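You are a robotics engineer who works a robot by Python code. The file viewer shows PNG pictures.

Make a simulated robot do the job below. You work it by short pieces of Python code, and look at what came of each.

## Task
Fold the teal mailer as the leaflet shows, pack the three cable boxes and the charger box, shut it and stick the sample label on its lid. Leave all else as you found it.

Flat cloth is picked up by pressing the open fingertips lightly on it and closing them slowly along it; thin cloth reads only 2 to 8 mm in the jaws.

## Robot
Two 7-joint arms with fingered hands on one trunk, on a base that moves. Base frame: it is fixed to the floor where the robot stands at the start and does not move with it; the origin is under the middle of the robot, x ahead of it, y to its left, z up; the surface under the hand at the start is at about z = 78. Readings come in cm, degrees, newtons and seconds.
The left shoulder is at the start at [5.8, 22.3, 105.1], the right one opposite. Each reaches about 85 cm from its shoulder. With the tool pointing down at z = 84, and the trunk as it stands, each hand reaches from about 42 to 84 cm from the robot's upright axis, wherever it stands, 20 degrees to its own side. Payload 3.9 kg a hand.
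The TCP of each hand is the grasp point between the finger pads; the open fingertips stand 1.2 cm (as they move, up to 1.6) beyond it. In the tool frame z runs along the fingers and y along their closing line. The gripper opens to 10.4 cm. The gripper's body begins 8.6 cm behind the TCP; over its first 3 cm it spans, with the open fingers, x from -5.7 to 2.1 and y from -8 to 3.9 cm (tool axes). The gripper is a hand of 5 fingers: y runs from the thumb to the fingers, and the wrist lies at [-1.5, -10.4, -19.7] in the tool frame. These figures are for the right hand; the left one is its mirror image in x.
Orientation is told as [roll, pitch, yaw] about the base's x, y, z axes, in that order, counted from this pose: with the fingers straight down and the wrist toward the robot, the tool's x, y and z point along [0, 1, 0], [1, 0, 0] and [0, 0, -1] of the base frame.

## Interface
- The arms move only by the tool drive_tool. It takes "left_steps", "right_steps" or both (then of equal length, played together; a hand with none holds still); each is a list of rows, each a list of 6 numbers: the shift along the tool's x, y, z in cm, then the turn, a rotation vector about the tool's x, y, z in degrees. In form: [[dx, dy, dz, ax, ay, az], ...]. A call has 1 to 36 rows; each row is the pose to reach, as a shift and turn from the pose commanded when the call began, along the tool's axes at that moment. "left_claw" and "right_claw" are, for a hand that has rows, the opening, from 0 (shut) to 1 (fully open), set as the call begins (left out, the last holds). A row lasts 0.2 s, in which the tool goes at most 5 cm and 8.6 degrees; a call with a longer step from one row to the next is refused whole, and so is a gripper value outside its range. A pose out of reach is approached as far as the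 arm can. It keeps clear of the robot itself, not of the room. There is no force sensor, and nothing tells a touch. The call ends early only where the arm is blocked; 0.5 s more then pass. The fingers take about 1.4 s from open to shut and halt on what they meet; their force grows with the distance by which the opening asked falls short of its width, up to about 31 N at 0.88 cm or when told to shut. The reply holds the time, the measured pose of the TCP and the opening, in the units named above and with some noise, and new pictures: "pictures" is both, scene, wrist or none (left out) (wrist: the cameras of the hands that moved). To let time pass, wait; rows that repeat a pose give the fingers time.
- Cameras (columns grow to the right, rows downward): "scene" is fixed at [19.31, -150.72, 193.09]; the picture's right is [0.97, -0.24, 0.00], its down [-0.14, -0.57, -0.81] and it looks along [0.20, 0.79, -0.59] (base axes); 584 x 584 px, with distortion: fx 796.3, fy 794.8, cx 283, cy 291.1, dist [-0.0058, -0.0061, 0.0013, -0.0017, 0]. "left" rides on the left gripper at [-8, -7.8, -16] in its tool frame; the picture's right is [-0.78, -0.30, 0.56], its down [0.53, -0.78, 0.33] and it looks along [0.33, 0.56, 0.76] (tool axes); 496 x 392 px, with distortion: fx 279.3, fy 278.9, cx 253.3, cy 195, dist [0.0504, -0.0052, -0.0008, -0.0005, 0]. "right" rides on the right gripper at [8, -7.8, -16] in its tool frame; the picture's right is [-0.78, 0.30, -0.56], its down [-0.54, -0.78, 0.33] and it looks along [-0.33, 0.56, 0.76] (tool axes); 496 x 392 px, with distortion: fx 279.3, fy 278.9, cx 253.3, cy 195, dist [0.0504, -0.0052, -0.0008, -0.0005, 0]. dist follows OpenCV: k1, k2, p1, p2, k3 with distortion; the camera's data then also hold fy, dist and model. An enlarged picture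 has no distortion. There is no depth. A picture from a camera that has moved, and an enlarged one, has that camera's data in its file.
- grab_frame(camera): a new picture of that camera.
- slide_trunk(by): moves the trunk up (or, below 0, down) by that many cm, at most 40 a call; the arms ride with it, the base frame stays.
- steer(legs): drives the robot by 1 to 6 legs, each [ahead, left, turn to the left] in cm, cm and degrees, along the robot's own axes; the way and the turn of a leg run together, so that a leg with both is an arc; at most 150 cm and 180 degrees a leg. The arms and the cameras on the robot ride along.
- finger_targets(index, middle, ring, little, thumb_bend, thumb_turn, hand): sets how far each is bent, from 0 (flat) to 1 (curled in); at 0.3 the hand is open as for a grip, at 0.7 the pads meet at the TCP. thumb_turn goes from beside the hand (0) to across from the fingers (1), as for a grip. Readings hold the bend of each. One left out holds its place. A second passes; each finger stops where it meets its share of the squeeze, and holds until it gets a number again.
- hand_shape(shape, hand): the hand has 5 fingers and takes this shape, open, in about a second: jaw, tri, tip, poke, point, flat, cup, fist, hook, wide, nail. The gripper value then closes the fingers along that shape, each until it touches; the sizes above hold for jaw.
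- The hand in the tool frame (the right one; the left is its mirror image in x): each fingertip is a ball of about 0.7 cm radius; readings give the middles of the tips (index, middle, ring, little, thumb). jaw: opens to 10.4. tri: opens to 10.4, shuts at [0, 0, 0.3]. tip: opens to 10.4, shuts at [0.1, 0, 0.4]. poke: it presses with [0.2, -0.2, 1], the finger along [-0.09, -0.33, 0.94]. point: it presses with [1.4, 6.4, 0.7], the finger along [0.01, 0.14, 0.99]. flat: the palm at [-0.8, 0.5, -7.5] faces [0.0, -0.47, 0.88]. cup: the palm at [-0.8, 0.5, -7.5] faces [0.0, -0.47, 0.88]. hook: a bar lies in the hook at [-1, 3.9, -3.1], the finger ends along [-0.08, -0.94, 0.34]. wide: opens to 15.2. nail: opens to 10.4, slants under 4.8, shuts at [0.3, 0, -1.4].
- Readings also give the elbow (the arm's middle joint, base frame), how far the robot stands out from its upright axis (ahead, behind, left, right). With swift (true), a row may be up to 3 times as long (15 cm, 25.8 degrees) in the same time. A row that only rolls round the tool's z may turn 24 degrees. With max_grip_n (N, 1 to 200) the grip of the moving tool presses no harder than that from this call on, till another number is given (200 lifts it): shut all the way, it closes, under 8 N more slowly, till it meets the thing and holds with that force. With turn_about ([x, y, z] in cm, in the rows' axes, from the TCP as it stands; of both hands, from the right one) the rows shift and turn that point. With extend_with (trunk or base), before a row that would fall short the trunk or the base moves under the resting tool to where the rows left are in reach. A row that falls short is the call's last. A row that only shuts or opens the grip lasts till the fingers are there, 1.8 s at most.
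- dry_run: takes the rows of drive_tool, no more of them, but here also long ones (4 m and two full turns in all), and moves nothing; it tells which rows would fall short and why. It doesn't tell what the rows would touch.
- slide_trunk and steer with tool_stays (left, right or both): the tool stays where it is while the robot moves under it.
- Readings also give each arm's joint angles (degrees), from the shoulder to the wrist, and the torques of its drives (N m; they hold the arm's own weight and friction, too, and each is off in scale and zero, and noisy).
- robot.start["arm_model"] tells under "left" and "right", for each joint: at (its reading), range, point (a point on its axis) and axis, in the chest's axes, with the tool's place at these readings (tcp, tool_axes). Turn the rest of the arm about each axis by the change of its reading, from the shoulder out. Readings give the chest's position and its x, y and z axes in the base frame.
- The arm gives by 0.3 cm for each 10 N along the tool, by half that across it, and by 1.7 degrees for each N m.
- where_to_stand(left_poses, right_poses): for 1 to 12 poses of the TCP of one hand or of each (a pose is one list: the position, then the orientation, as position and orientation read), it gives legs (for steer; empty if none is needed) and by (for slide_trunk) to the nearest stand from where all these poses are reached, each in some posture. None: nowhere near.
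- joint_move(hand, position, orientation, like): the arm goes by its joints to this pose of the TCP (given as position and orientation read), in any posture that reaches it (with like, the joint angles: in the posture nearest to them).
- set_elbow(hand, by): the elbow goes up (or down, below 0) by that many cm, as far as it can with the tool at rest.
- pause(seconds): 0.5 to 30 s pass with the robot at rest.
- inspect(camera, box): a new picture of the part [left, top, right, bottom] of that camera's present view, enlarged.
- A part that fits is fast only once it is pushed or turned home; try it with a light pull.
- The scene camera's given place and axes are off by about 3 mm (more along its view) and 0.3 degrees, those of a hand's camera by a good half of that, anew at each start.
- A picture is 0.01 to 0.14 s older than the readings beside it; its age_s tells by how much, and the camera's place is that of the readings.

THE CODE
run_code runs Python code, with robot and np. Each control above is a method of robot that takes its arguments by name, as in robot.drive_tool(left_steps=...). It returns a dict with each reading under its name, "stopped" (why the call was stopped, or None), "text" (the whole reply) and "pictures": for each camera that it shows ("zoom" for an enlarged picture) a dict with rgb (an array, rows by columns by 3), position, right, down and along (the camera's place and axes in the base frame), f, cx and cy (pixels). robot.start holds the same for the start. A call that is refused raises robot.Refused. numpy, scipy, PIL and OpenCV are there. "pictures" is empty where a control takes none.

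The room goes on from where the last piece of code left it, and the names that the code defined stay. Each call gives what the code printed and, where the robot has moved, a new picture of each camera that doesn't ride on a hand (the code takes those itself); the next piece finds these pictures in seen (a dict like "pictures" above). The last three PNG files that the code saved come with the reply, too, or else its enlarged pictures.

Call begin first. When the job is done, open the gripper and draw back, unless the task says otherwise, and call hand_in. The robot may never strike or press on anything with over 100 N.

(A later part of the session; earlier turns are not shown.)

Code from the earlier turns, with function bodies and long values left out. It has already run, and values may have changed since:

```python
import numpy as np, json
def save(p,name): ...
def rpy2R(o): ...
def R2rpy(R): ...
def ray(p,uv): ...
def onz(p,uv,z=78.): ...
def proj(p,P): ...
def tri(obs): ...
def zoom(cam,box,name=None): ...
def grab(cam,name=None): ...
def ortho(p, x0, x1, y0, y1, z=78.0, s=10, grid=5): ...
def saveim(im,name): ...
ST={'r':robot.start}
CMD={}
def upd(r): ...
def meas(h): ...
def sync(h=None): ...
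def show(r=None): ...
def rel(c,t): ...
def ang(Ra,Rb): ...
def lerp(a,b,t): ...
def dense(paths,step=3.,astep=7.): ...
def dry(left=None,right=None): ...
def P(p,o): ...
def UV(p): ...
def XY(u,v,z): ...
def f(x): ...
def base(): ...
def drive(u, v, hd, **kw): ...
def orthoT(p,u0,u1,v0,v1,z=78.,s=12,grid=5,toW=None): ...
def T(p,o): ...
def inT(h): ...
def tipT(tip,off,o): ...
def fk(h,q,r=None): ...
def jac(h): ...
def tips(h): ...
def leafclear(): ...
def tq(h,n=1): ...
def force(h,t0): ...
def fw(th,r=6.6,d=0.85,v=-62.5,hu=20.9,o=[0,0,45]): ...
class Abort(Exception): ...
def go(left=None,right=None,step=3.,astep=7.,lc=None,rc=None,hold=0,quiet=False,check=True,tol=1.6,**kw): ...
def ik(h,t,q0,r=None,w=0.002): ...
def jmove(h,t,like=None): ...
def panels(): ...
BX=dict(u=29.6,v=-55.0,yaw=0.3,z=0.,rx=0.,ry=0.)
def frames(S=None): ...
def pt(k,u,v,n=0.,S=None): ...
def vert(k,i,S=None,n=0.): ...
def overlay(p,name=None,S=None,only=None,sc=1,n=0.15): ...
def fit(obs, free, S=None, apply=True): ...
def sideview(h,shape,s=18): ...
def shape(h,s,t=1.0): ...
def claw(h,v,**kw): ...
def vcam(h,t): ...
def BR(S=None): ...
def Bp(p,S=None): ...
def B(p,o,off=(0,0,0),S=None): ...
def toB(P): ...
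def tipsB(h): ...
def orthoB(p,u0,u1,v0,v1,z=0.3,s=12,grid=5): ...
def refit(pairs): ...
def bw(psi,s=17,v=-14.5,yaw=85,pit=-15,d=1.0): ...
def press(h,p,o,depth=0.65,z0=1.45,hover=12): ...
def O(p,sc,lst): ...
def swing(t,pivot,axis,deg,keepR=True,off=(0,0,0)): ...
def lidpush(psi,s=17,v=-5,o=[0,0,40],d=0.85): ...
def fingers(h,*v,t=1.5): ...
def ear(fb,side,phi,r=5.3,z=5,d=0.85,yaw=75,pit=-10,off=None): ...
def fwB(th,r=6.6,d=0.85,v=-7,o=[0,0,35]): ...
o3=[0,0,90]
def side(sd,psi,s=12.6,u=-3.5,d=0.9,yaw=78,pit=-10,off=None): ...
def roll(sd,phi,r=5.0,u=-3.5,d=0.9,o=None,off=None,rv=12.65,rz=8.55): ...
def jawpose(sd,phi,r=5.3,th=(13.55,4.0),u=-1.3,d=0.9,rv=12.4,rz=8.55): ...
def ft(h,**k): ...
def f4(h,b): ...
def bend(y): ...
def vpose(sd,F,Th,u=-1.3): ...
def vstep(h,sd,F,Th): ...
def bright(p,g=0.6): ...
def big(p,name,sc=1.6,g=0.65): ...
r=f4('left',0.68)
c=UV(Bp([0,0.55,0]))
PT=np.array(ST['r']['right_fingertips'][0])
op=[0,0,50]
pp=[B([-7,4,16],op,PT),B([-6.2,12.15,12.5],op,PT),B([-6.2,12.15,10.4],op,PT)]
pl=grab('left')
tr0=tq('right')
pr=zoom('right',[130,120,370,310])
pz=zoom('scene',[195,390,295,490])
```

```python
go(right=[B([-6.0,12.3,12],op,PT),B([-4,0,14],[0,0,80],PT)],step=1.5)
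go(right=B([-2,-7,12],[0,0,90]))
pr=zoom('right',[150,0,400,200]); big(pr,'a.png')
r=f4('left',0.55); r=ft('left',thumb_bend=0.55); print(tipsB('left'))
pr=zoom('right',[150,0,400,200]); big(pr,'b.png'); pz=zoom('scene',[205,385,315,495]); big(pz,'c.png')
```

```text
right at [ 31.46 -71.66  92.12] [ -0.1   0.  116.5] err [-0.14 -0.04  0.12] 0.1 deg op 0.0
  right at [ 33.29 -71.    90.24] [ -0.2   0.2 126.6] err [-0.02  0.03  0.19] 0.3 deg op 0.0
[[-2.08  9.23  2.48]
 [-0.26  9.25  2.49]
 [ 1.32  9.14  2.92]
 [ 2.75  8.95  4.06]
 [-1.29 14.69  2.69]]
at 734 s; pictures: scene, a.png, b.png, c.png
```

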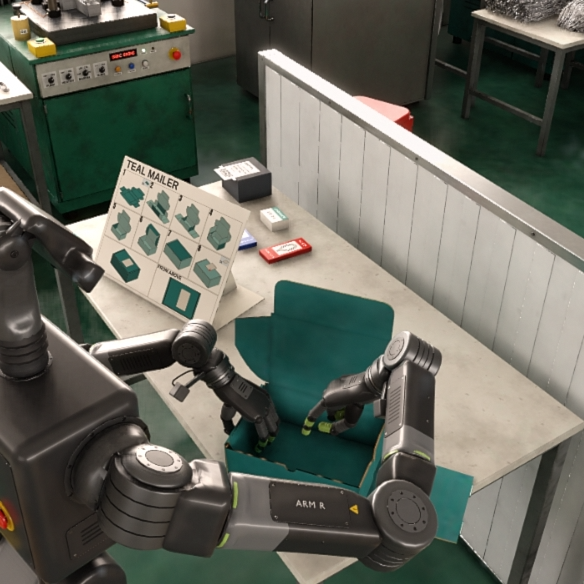

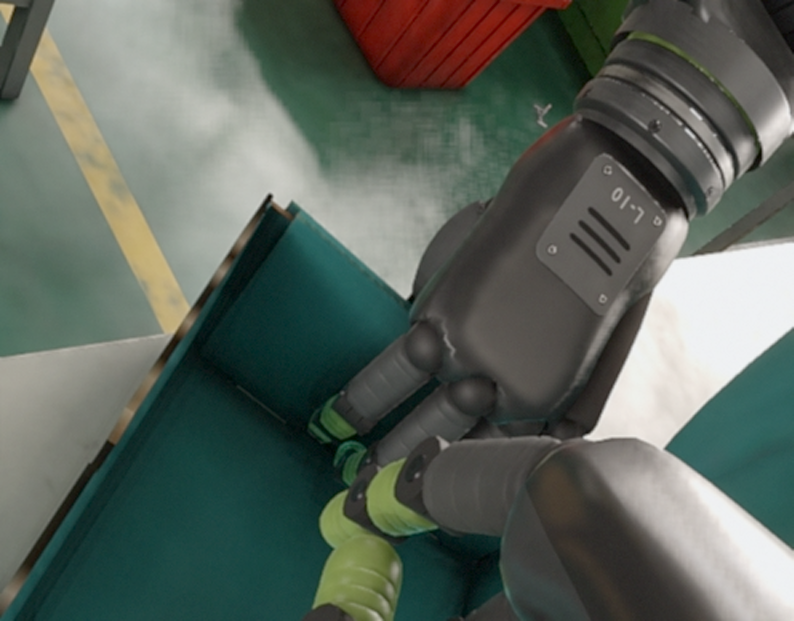

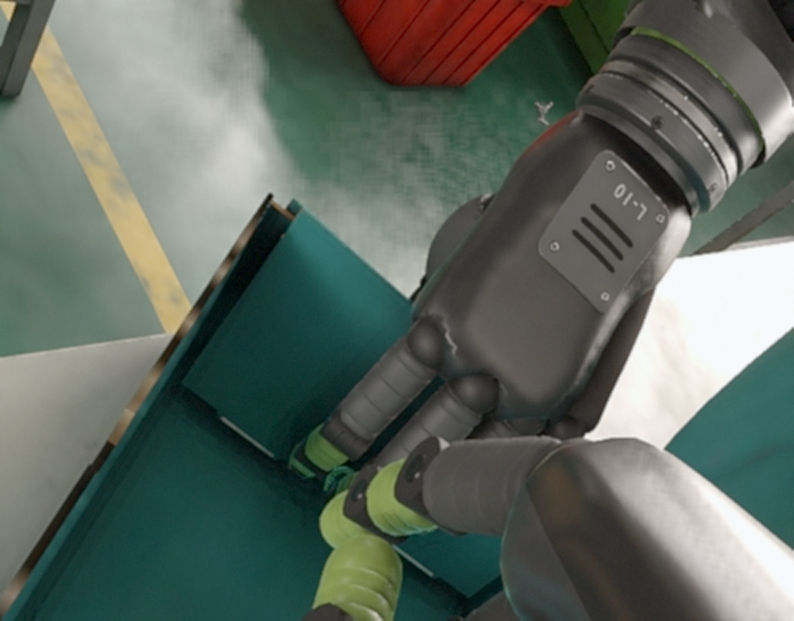

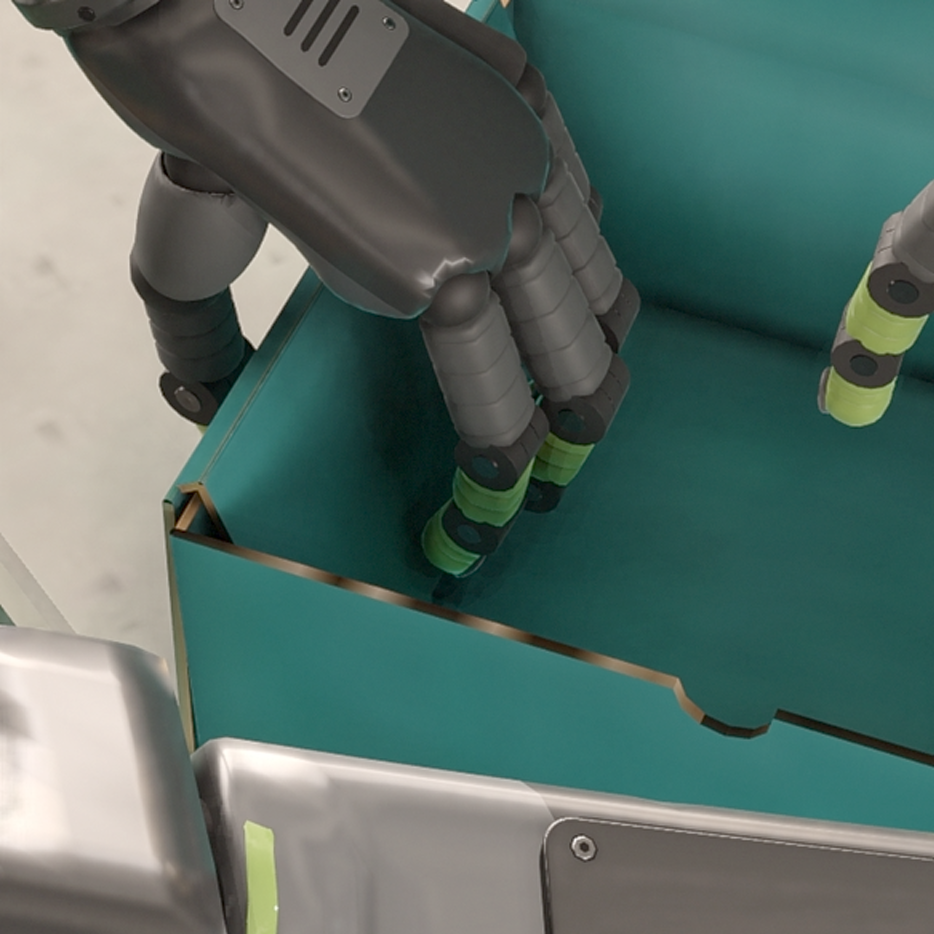

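```python
ft('left',thumb_bend=0.68); f4('left',0.62); print(tipsB('left'))
# stand the front wall up from outside
of=[0,0,25]
pp=[B([-12,-6,14],[0,0,50],PT),B([-12,-4,6.8],of,PT),B([-10.2,-4,6.8],of,PT)]
print(dry(right=pp+[B([-9.2,-4,6.8],of,PT)])[:200])
go(right=pp[:2],step=2.5); go(right=pp[2],step=0.7)
pr=grab('right'); overlay(bright(pr),'a.png',sc=1.6); pz=zoom('scene',[200,330,500,584]); overlay(pz,'b.png',sc=1.5); pl=grab('left'); overlay(bright(pl),'c.png',sc=1.6);
```

```text
[[-2.17  9.77  2.52]
 [-0.31 10.02  2.49]
 [ 1.35  9.98  2.81]
 [ 2.83  9.8   4.06]
 [-1.32 12.97  2.82]]
every row is in reach
right fingertips at the last pose, as now bent (base frame): [[47.0, -61.4, 84.8], [48.0, -68.7, 90.5], [49.5, -69.2, 91.0], [50.6, -69.5, 91.5], [46.0, -64.4, 87.5]]
  right at [ 21.69 -80.87  84.75] [-0.  -0.4 61.4] err [ 0.   -0.1  -0.05] 0.4 deg op 0.0
  right at [ 23.1  -79.66  84.84] [ 0.  -0.3 61.3] err [-0.04  0.04  0.04] 0.3 deg op 0.0
at 740 s; pictures: scene, a.png, b.png, c.png
```

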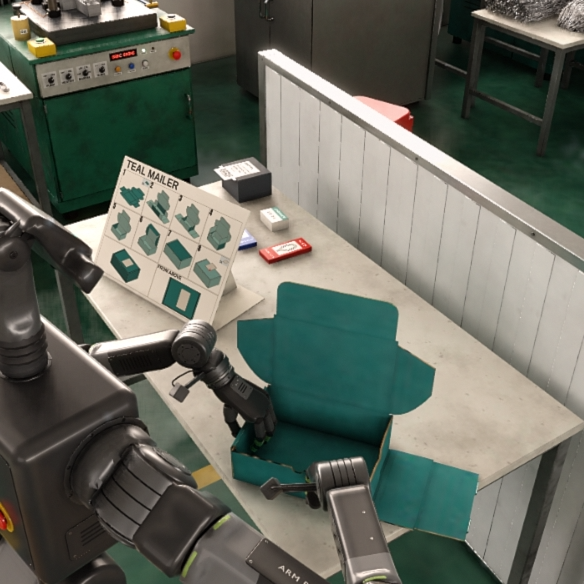

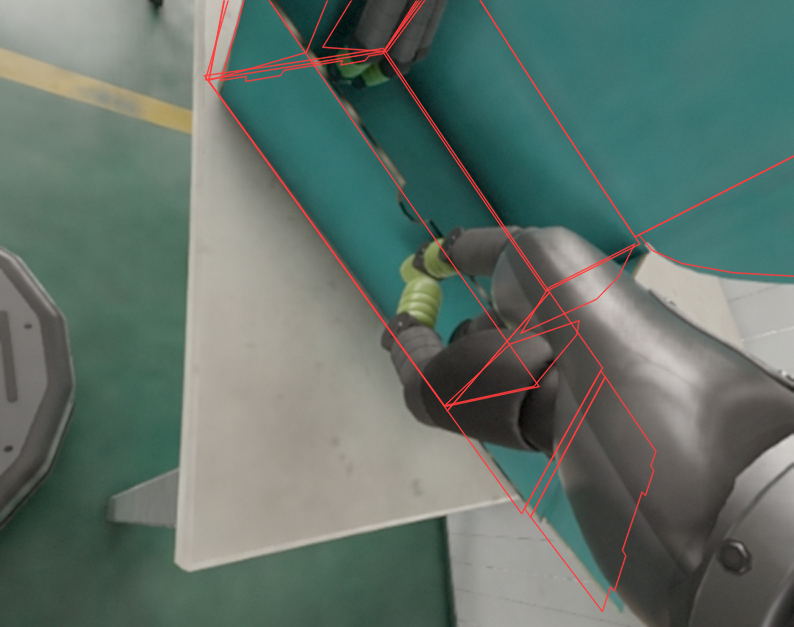

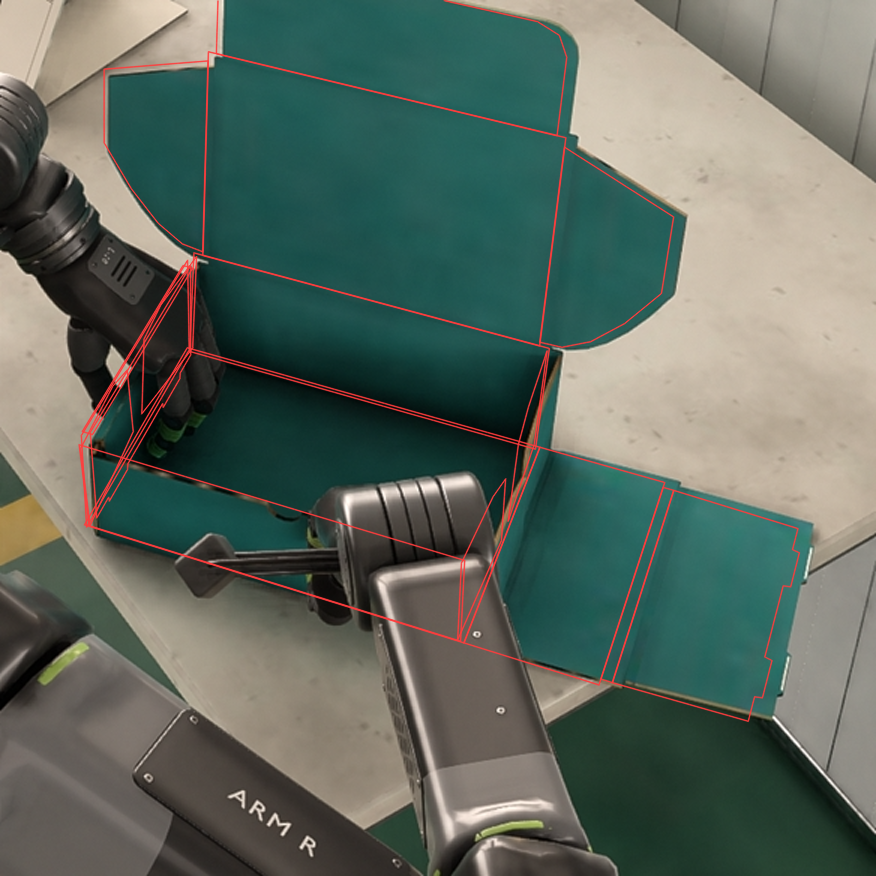

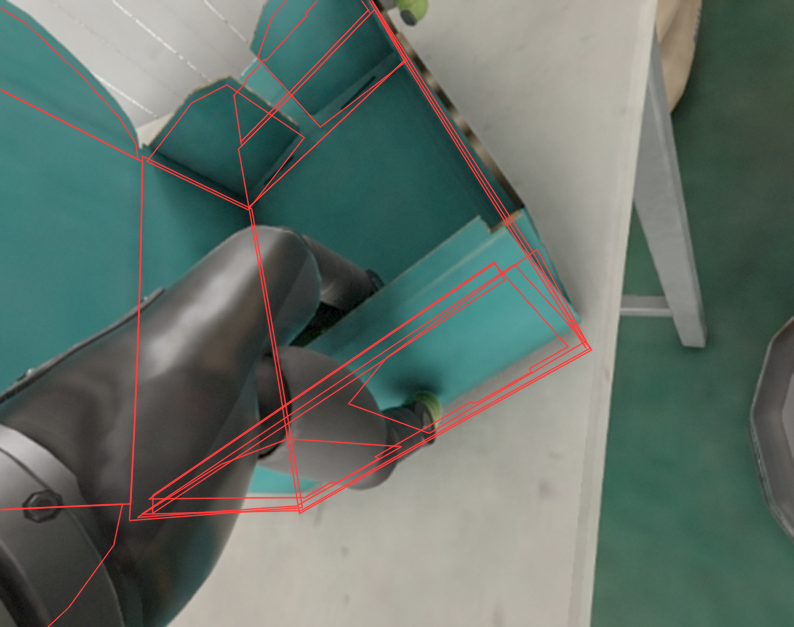

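```python
obs=O(pz,1.5,[((813,523),'IR',10),((773,718),'IR',1),((681,482),'SR',2),((686,215),'WR',5),((108,74),'WL',5),((97,536),'floor',(-8.55,12.65,-0.15))])
fit(obs,['u','v','yaw','B'])
go(right=[B([-11.5,-4,6.8],of,PT),B([-11.5,5,6.8],of,PT)],step=2)
r=f4('left',0.655); print(tipsB('left'))
tr0=tq('right')
for u in (-10,-9.6,-9.3,-9.0):
    go(right=B([u,5,6.8],of,PT),step=0.3,quiet=True); print(u,tipsB('right')[0],force('right',tr0))
pl=grab('left'); overlay(bright(pl),'a.png',sc=1.6)
go(right=[B([-11.5,5,6.8],of,PT),B([-11.5,3,13],of,PT)],step=1.5)
pl=grab('left'); overlay(bright(pl),'b.png',sc=1.6); pz=zoom('scene',[200,330,500,584]); overlay(pz,'c.png',sc=1.5);
```

```text
{'u': 31.32, 'v': -65.06, 'yaw': 37.92, 'B': 83.05} res cm [-0.05  0.04 -0.14 -0.03 -0.21 -0.13  0.07  0.02  0.18  0.14  0.16  0.08]
  right at [ 17.58 -74.42  84.78] [-0.  -0.4 62.7] err [ 0.04  0.02 -0.02] 0.5 deg op 0.0
[[-1.61 11.5   2.39]
 [ 0.03 11.44  2.44]
 [ 1.68 11.46  2.82]
 [ 3.2  11.21  3.95]
 [-1.   13.56  2.61]]
-10 [-9.84  4.97  6.81] [-1.9  -3.13  2.21]
-9.6 [-9.6   5.05  6.74] [-1.69 -2.57  1.92]
-9.3 [-9.31  5.11  6.68] [-2.86 -1.67  0.63]
-9.0 [-8.93  4.98  6.75] [-3.36 -4.5   1.3 ]
  right at [ 18.77 -76.15  91.07] [ 0.1  0.  62.8] err [-0.01 -0.13  0.07] 0.2 deg op 9.59
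at 749 s; pictures: scene, a.png, b.png, c.png
```

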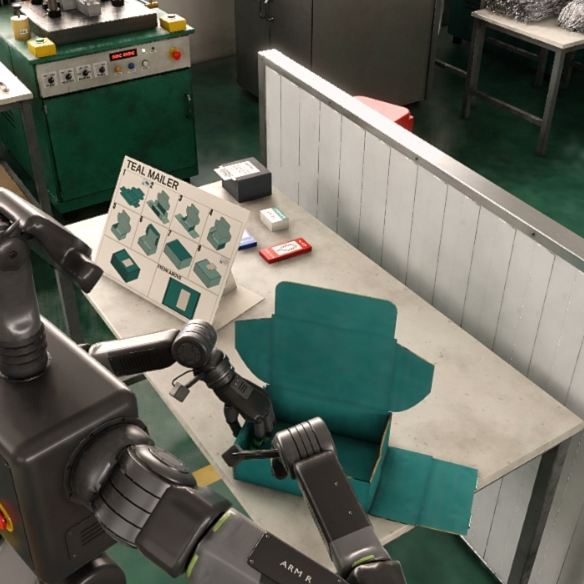

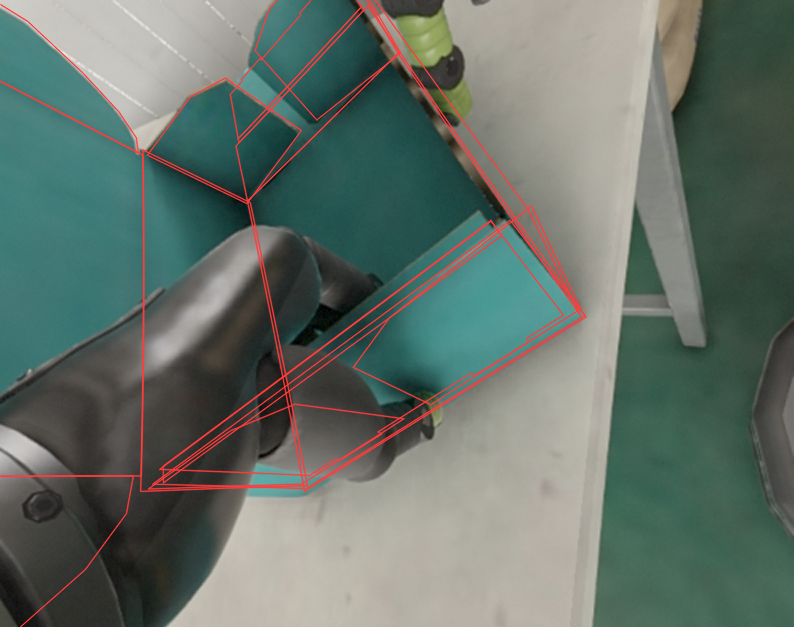

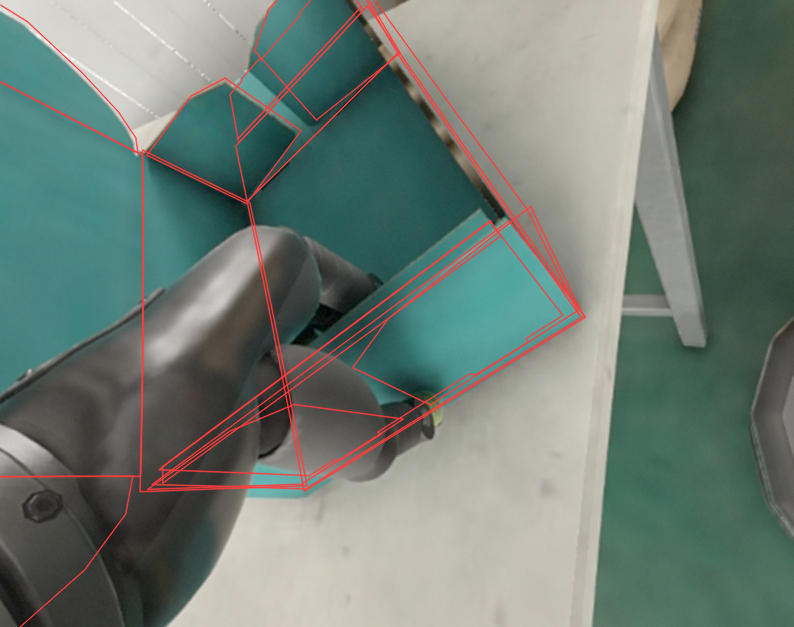

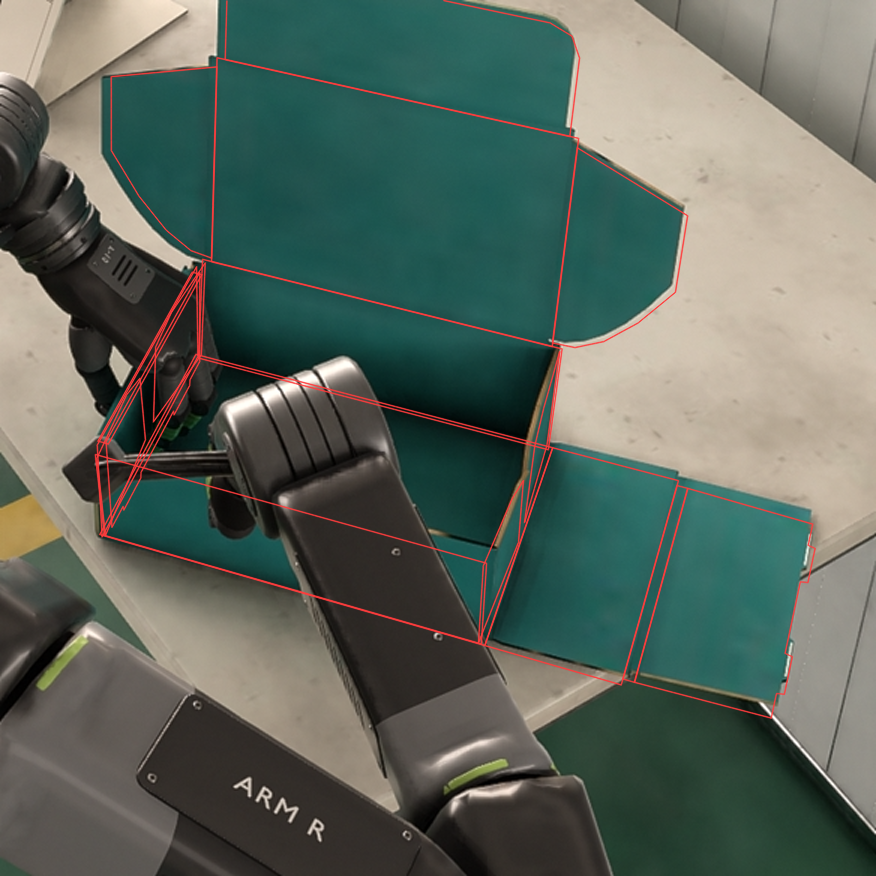

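```python
BX.update(F=90); c=UV(Bp([0.25,0.1,0])); BX.update(u=float(c[0]),v=float(c[1]),yaw=BX['yaw']+1.3)
op=[0,12,42]
go(right=[B([-8,7,13],op,PT),B([-5.8,11.9,11.3],op,PT)],step=1.5)
pr=zoom('right',[170,120,330,247]); big(pr,'a.png'); pl=zoom('left',[220,90,380,217]); big(pl,'b.png'); overlay(bright(pl),'c.png',sc=1.6);
```

```text
right at [ 19.83 -65.54  90.54] [-0.1 11.8 81.1] err [-0.04  0.07 -0.07] 0.2 deg op 9.59
at 752 s; pictures: scene, a.png, b.png, c.png
```

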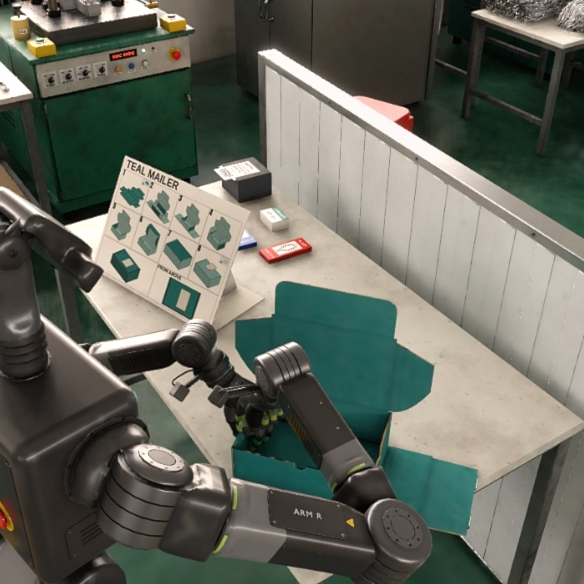

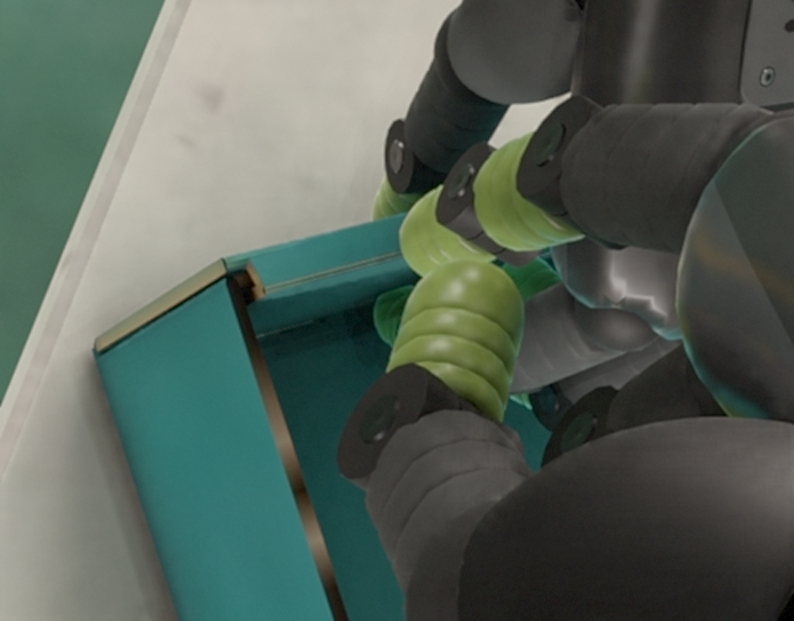

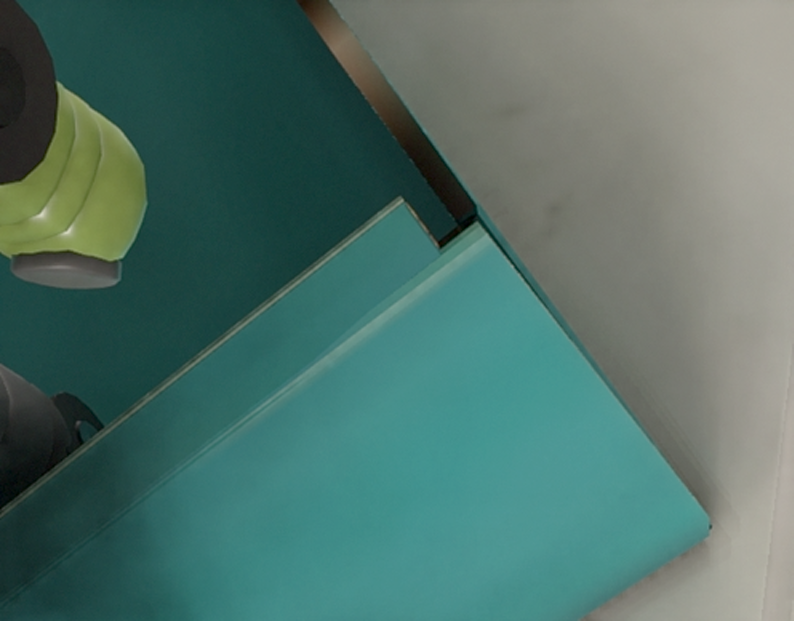

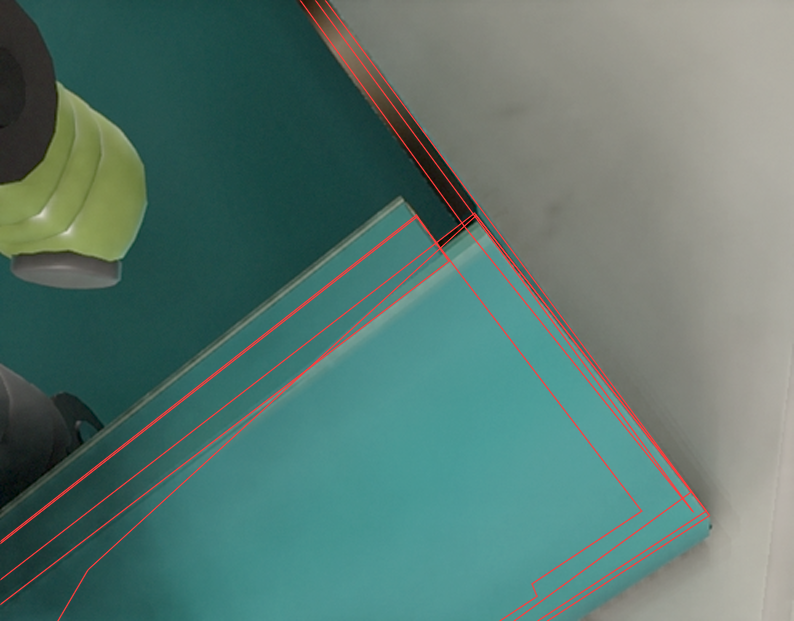

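```python
def triB(lst,sc=1.6):
    X,e=tri([(p,(np.array(uv,float)+.5)/sc-.5) for p,uv in lst]); return toB(X),np.round(e,2)
print(triB([(pr,(265,292)),(pl,(402,198))]))
print(triB([(pr,(224,259)),(pl,(483,228))]))
print(triB([(pr,(96,345)),(pl,(710,525))]))
print(tipsB('right')[0],tipsB('left')[[0,1,4]])
p,R=meas('right'); print(proj(pl,p+R@np.array(ST['r']['right_fingertips'][0]))*1.6, proj(pr,p+R@np.array(ST['r']['right_fingertips'][0]))*1.6)
```

```text
(array([-8.02, 12.15,  9.05]), array([0.12, 0.12]))
(array([-8.45, 12.88,  8.86]), array([0.1, 0.1]))
(array([-8.35, 12.89,  0.78]), array([0.17, 0.17]))
[-5.83 12.02 11.23] [[-1.53 11.36  2.32]
 [ 0.03 11.24  2.32]
 [-0.88 13.41  2.54]]
[[ 69.5  224.39]] [[429.28 239.31]]
at 752 s; pictures: none, as the robot has not moved
```

```python
go(right=B([-5.8,11.95,10.1],op,PT),step=0.5,quiet=True); tr0=tq('right')
for z in np.arange(9.7,7.6,-0.2):
    go(right=B([-5.8,11.95,z],op,PT),step=0.3,quiet=True); F=force('right',tr0)
    print('%.1f'%z,tipsB('right')[0],F,tipsB('left')[0])
    if F[2]>15: break
pr=zoom('right',[170,120,330,247]); big(pr,'a.png'); pl=zoom('left',[220,90,380,217]); big(pl,'b.png')
```

```text
9.7 [-5.7  11.91  9.69] [-0.49 -0.05  0.14] [-1.53 11.36  2.32]
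9.5 [-5.82 12.04  9.33] [-0.05  1.96 -1.32] [-1.53 11.36  2.32]
9.3 [-5.83 11.88  9.32] [-0.57  1.05  3.13] [-1.53 11.36  2.33]
9.1 [-5.7  11.92  9.48] [0.6  1.06 4.94] [-1.54 11.35  2.32]
8.9 [-5.92 11.95  9.32] [-0.59  1.24  9.07] [-1.56 11.36  2.32]
8.7 [-5.87 11.83  9.48] [-1.28 -0.27 12.76] [-1.58 11.37  2.32]
8.5 [-5.67 12.01  9.17] [-0.61 -0.65 13.63] [-1.59 11.38  2.32]
8.3 [-5.77 12.07  9.35] [-0.56 -0.35 15.69] [-1.47 11.37  2.34]
at 758 s; pictures: scene, a.png, b.png
```

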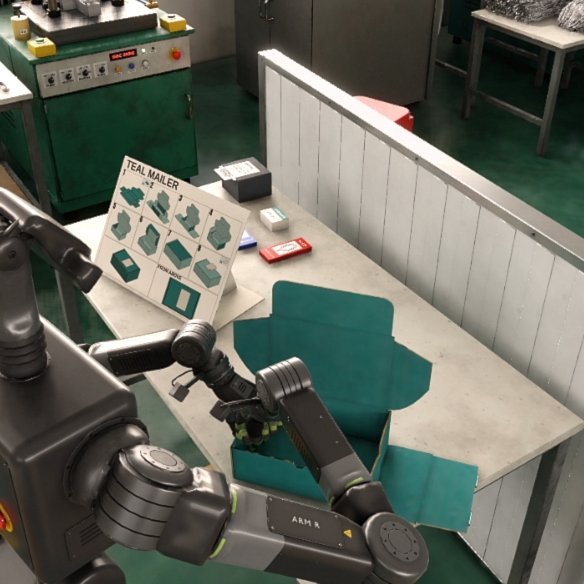

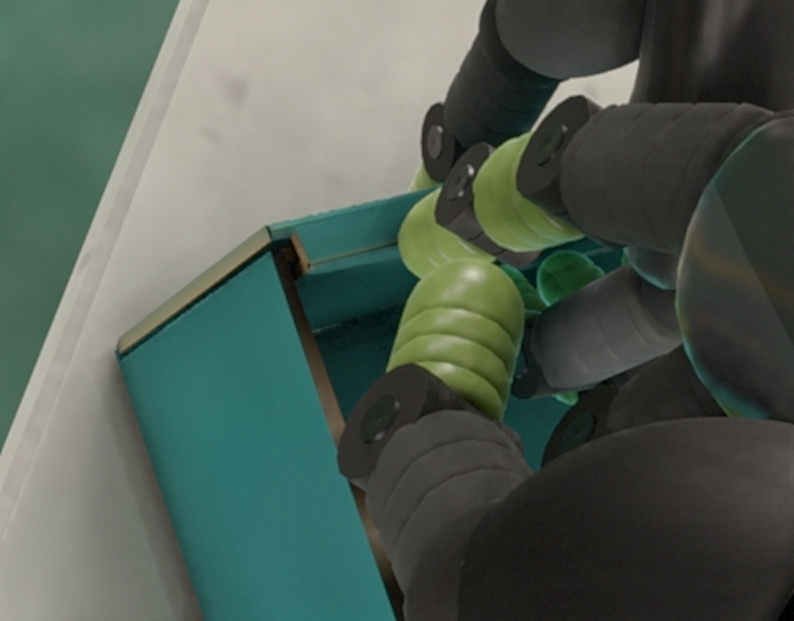

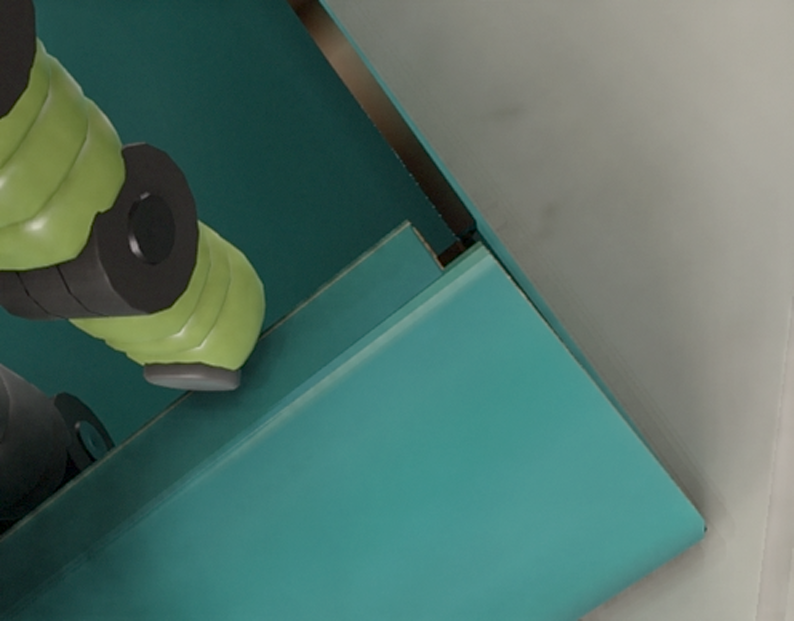

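```python
def avg_tip(h,i=0,n=3):
    v=[];F=[]
    for k in range(n):
        upd(robot.pause(seconds=0.5)); v.append(tipsB(h)[i]); F.append(tq(h))
    return np.mean(v,0)
go(right=B([-5.8,11.95,8.75],op,PT),step=0.3,quiet=True); print(avg_tip('right'),force('right',tr0))
for b in (0.68,0.70,0.73):
    r=f4('left',b); r=ft('left',thumb_bend=b+0.01); tl=tipsB('left')
    print(b,r['left_bend'],tl[[0,1,2,4],1:].ravel(),'R',avg_tip('right'),force('right',tr0))
pl=zoom('left',[220,90,380,217]); big(pl,'b.png'); pr=zoom('right',[170,120,330,247]); big(pr,'a.png')
```

```text
[-5.73 12.03  9.13] [-0.12  1.15  6.57]
0.68 [0.66, 0.67, 0.68, 0.68, 0.67, 1.0] [11.84  2.26 11.73  2.24 11.79  2.68 13.82  2.49] R [-5.71 11.9   9.45] [0.77 2.54 7.25]
0.7 [0.64, 0.68, 0.69, 0.69, 0.7, 1.0] [11.93  2.06 11.97  2.36 11.97  2.6  14.    2.26] R [-5.76 12.01  9.33] [-0.37  1.53  8.42]
0.73 [0.7, 0.71, 0.72, 0.73, 0.7, 1.0] [12.12  2.5  12.29  2.91 12.45  3.24 14.12  2.53] R [-5.82 12.01  9.28] [-0.23  0.12  9.46]
at 772 s; pictures: scene, b.png, a.png
```

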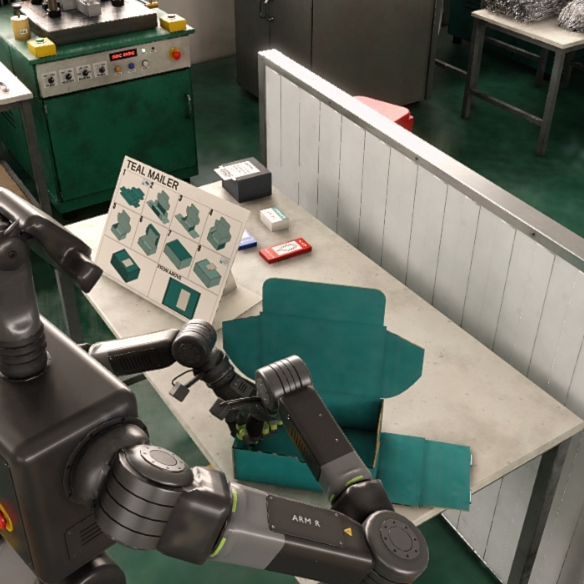

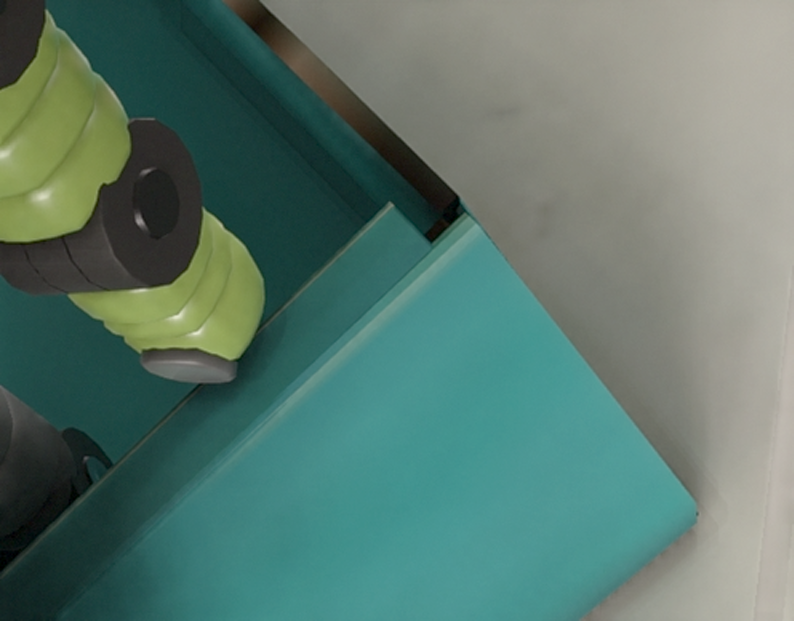

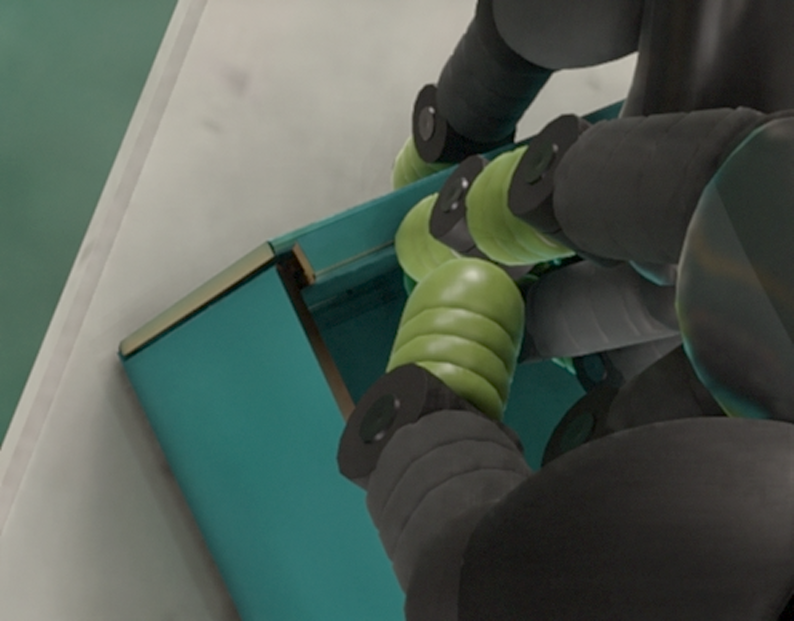

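```python
for z in (8.5,8.3,8.1):
    go(right=B([-5.8,11.95,z],op,PT),step=0.3,quiet=True); print(z,avg_tip('right',n=2),force('right',tr0))
pl=zoom('left',[220,90,380,217]); big(pl,'a.png')
f4('left',0.66); r=f4('left',0.58); print(tipsB('left'))
pl=zoom('left',[220,90,380,217]); big(pl,'b.png'); pr=zoom('right',[170,120,330,247]); big(pr,'c.png')
```

```text
8.5 [-5.81 12.    9.24] [-0.22 -0.2  12.42]
8.3 [-5.74 12.17  9.26] [-1.44 -0.65 16.35]
8.1 [-5.83 12.05  9.26] [-1.94  0.16 19.15]
[[-1.66 10.45  2.38]
 [ 0.   10.23  2.37]
 [ 1.78 10.25  2.8 ]
 [ 3.22  9.94  3.96]
 [-0.94 14.35  2.19]]
at 780 s; pictures: scene, a.png, b.png, c.png
```

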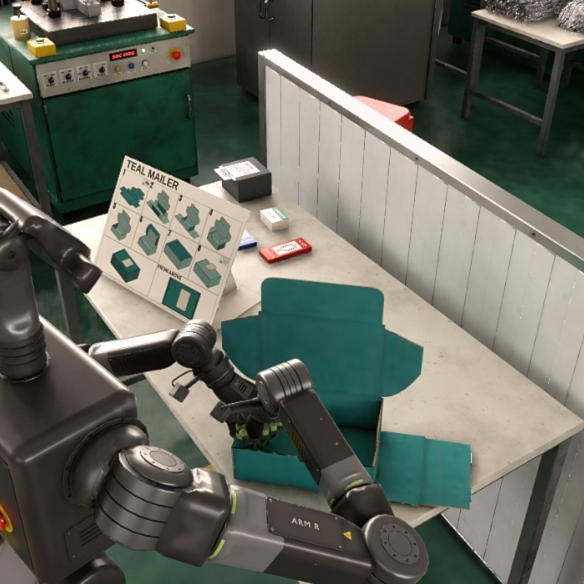

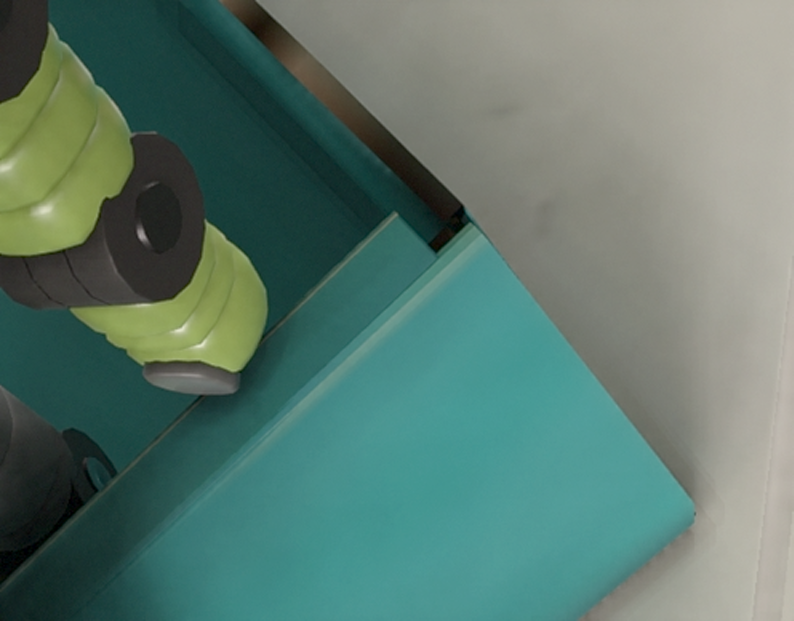

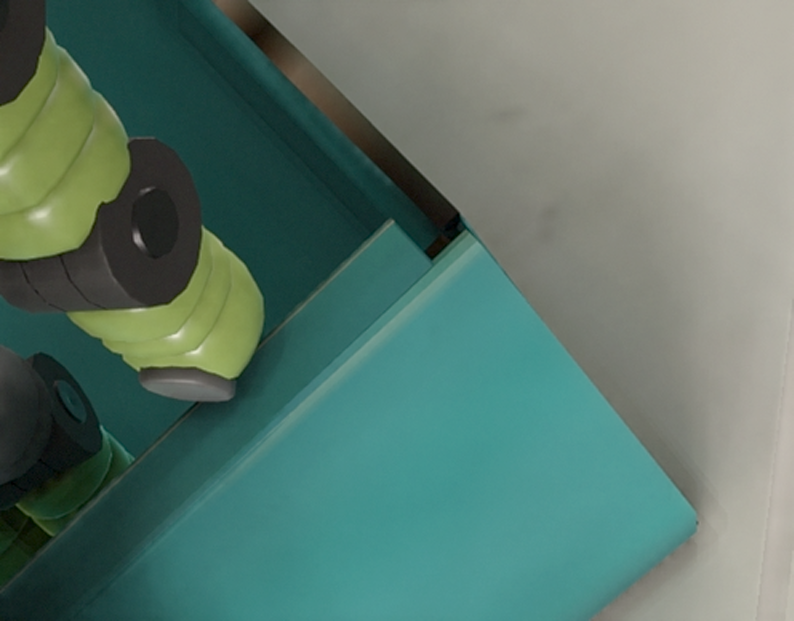

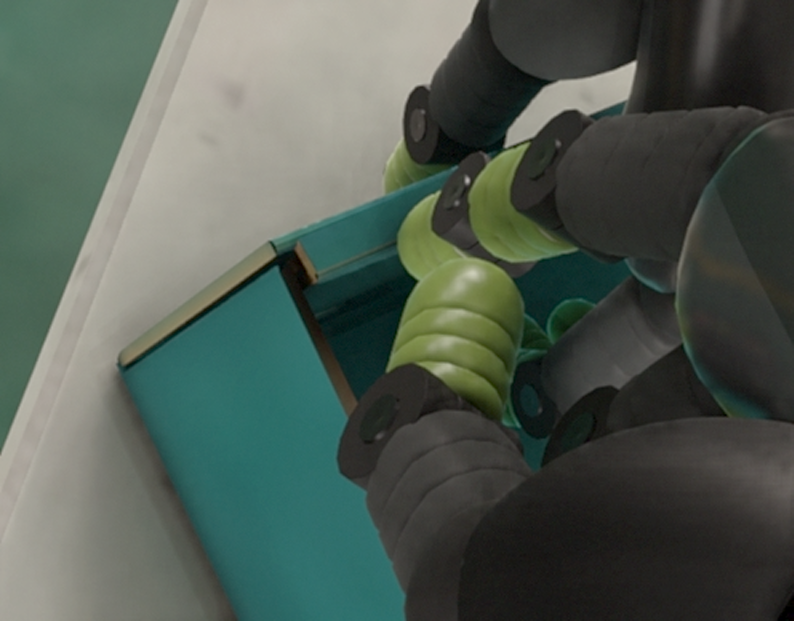

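```python
go(right=B([-5.8,11.95,9.7],op,PT),step=0.15,quiet=True); upd(robot.pause(seconds=1))
pr=zoom('right',[170,120,330,247]); big(pr,'a.png')
go(right=[B([-5.8,11.5,12],op,PT),B([-4,0,14],[0,0,80],PT)],step=1.5)
c=UV(Bp([0,0,0])); piv=np.array([-5.8,12.4]); a=np.radians(7.5); Rz=np.array([[np.cos(a),-np.sin(a)],[np.sin(a),np.cos(a)]]); t=piv-Rz@piv
c=UV(Bp([t[0],t[1],0])); BX.update(u=float(c[0]),v=float(c[1]),yaw=BX['yaw']+7.5)
go(right=B([-2,-6,11],[0,8,85]))
pr=grab('right'); overlay(bright(pr),'b.png',sc=1.6); q=proj(pr,Bp([-3,12,1]))[0]
pr=zoom('right',[q[0]-55,q[1]-44,q[0]+55,q[1]+44]); big(pr,'c.png')
```

```text
right at [ 32.84 -72.23  92.04] [  0.   -0.2 119. ] err [ 0.18 -0.04  0.04] 0.3 deg op 0.01
  right at [ 35.11 -68.74  89.  ] [  0.2   8.2 131.7] err [-0.02 -0.   -0.05] 0.3 deg op 0.01
at 788 s; pictures: scene, a.png, b.png, c.png
```

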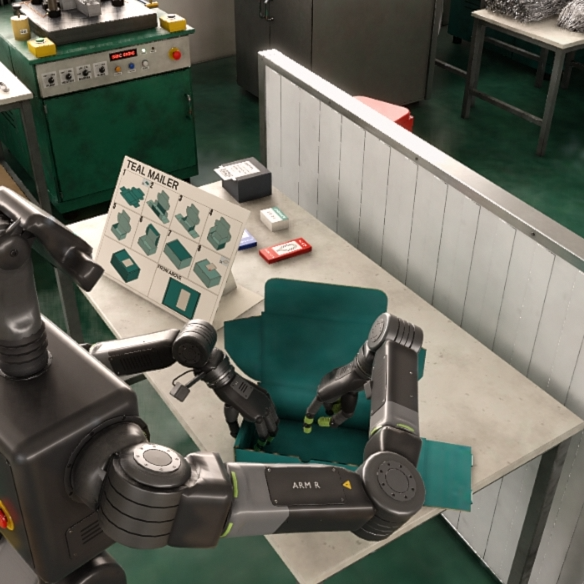

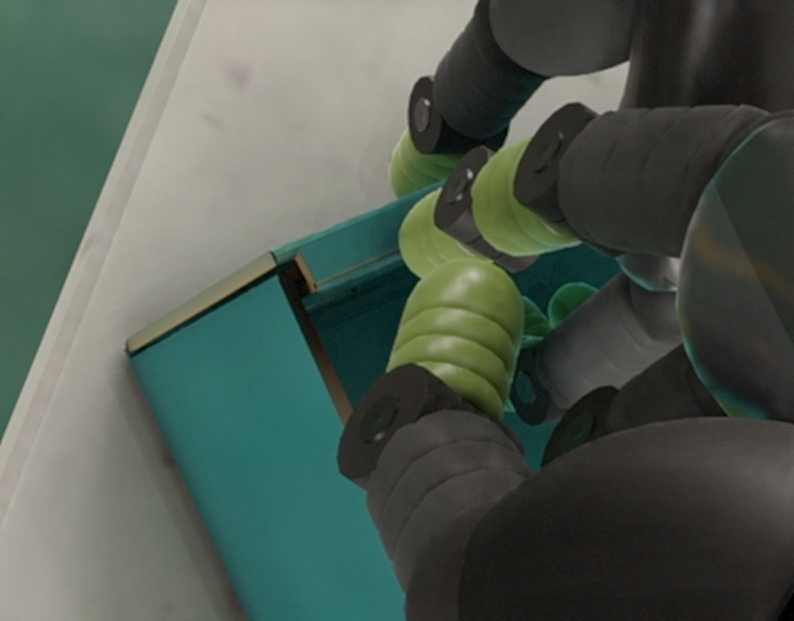

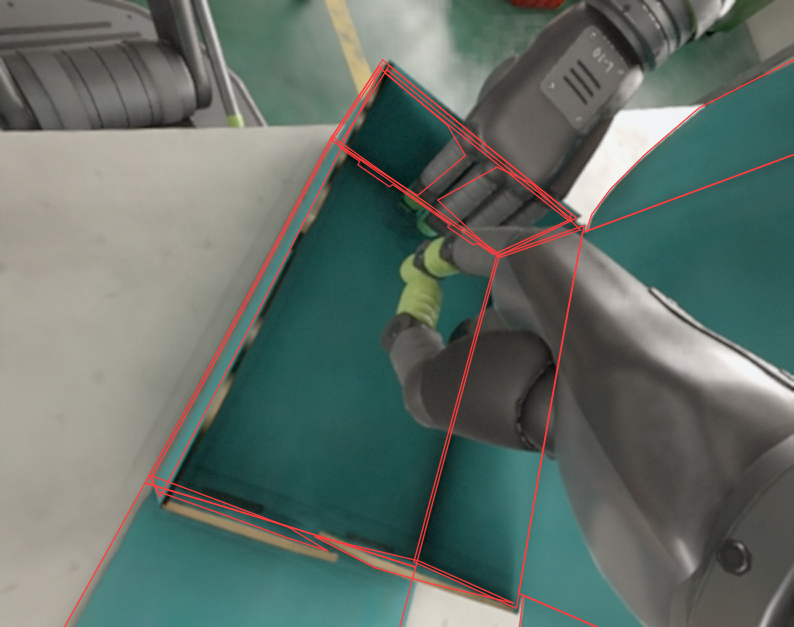

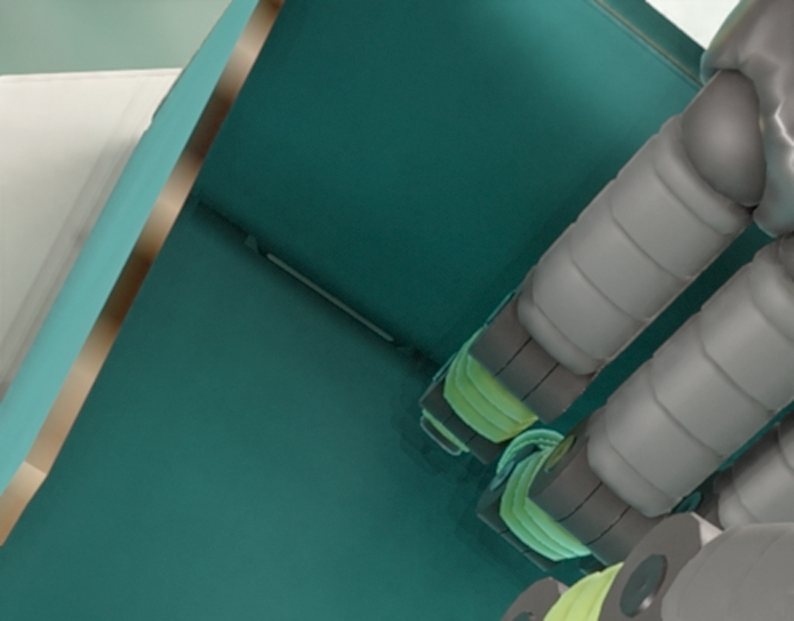

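```python
ft('left',thumb_bend=0.5); f4('left',0.48)
p,R=CMD['left']; go(left=(p+[0,0,12],R),step=1.5)
go(left=B([-4,22,18],[0,0,-80]),lc=1); upd(robot.pause(seconds=3))
go(right=B([1,-2,9.5],[0,8,80]))
pr=grab('right'); overlay(bright(pr),'a.png',sc=1.6)
for nm,u in (('b.png',-4.5),('c.png',3.0)):
    q=proj(pr,Bp([u,12,0.5]))[0]; big(zoom('right',[q[0]-45,q[1]-36,q[0]+45,q[1]+36]),nm,g=0.5)
```

```text
left at [ 22.67 -55.59  92.76] [  0.1   0.2 -53.7] err [-0.01 -0.11 -0.17] 0.3 deg op 5.46
  left at [ 13.33 -50.96  95.92] [ -0.1   0.  -33.2] err [-0.04  0.04 -0.13] 0.1 deg op 10.33
  right at [ 34.32 -63.84  87.66] [ -0.1   8.  126.6] err [ 0.05 -0.03  0.11] 0.1 deg op 0.01
at 798 s; pictures: scene, a.png, b.png, c.png
```

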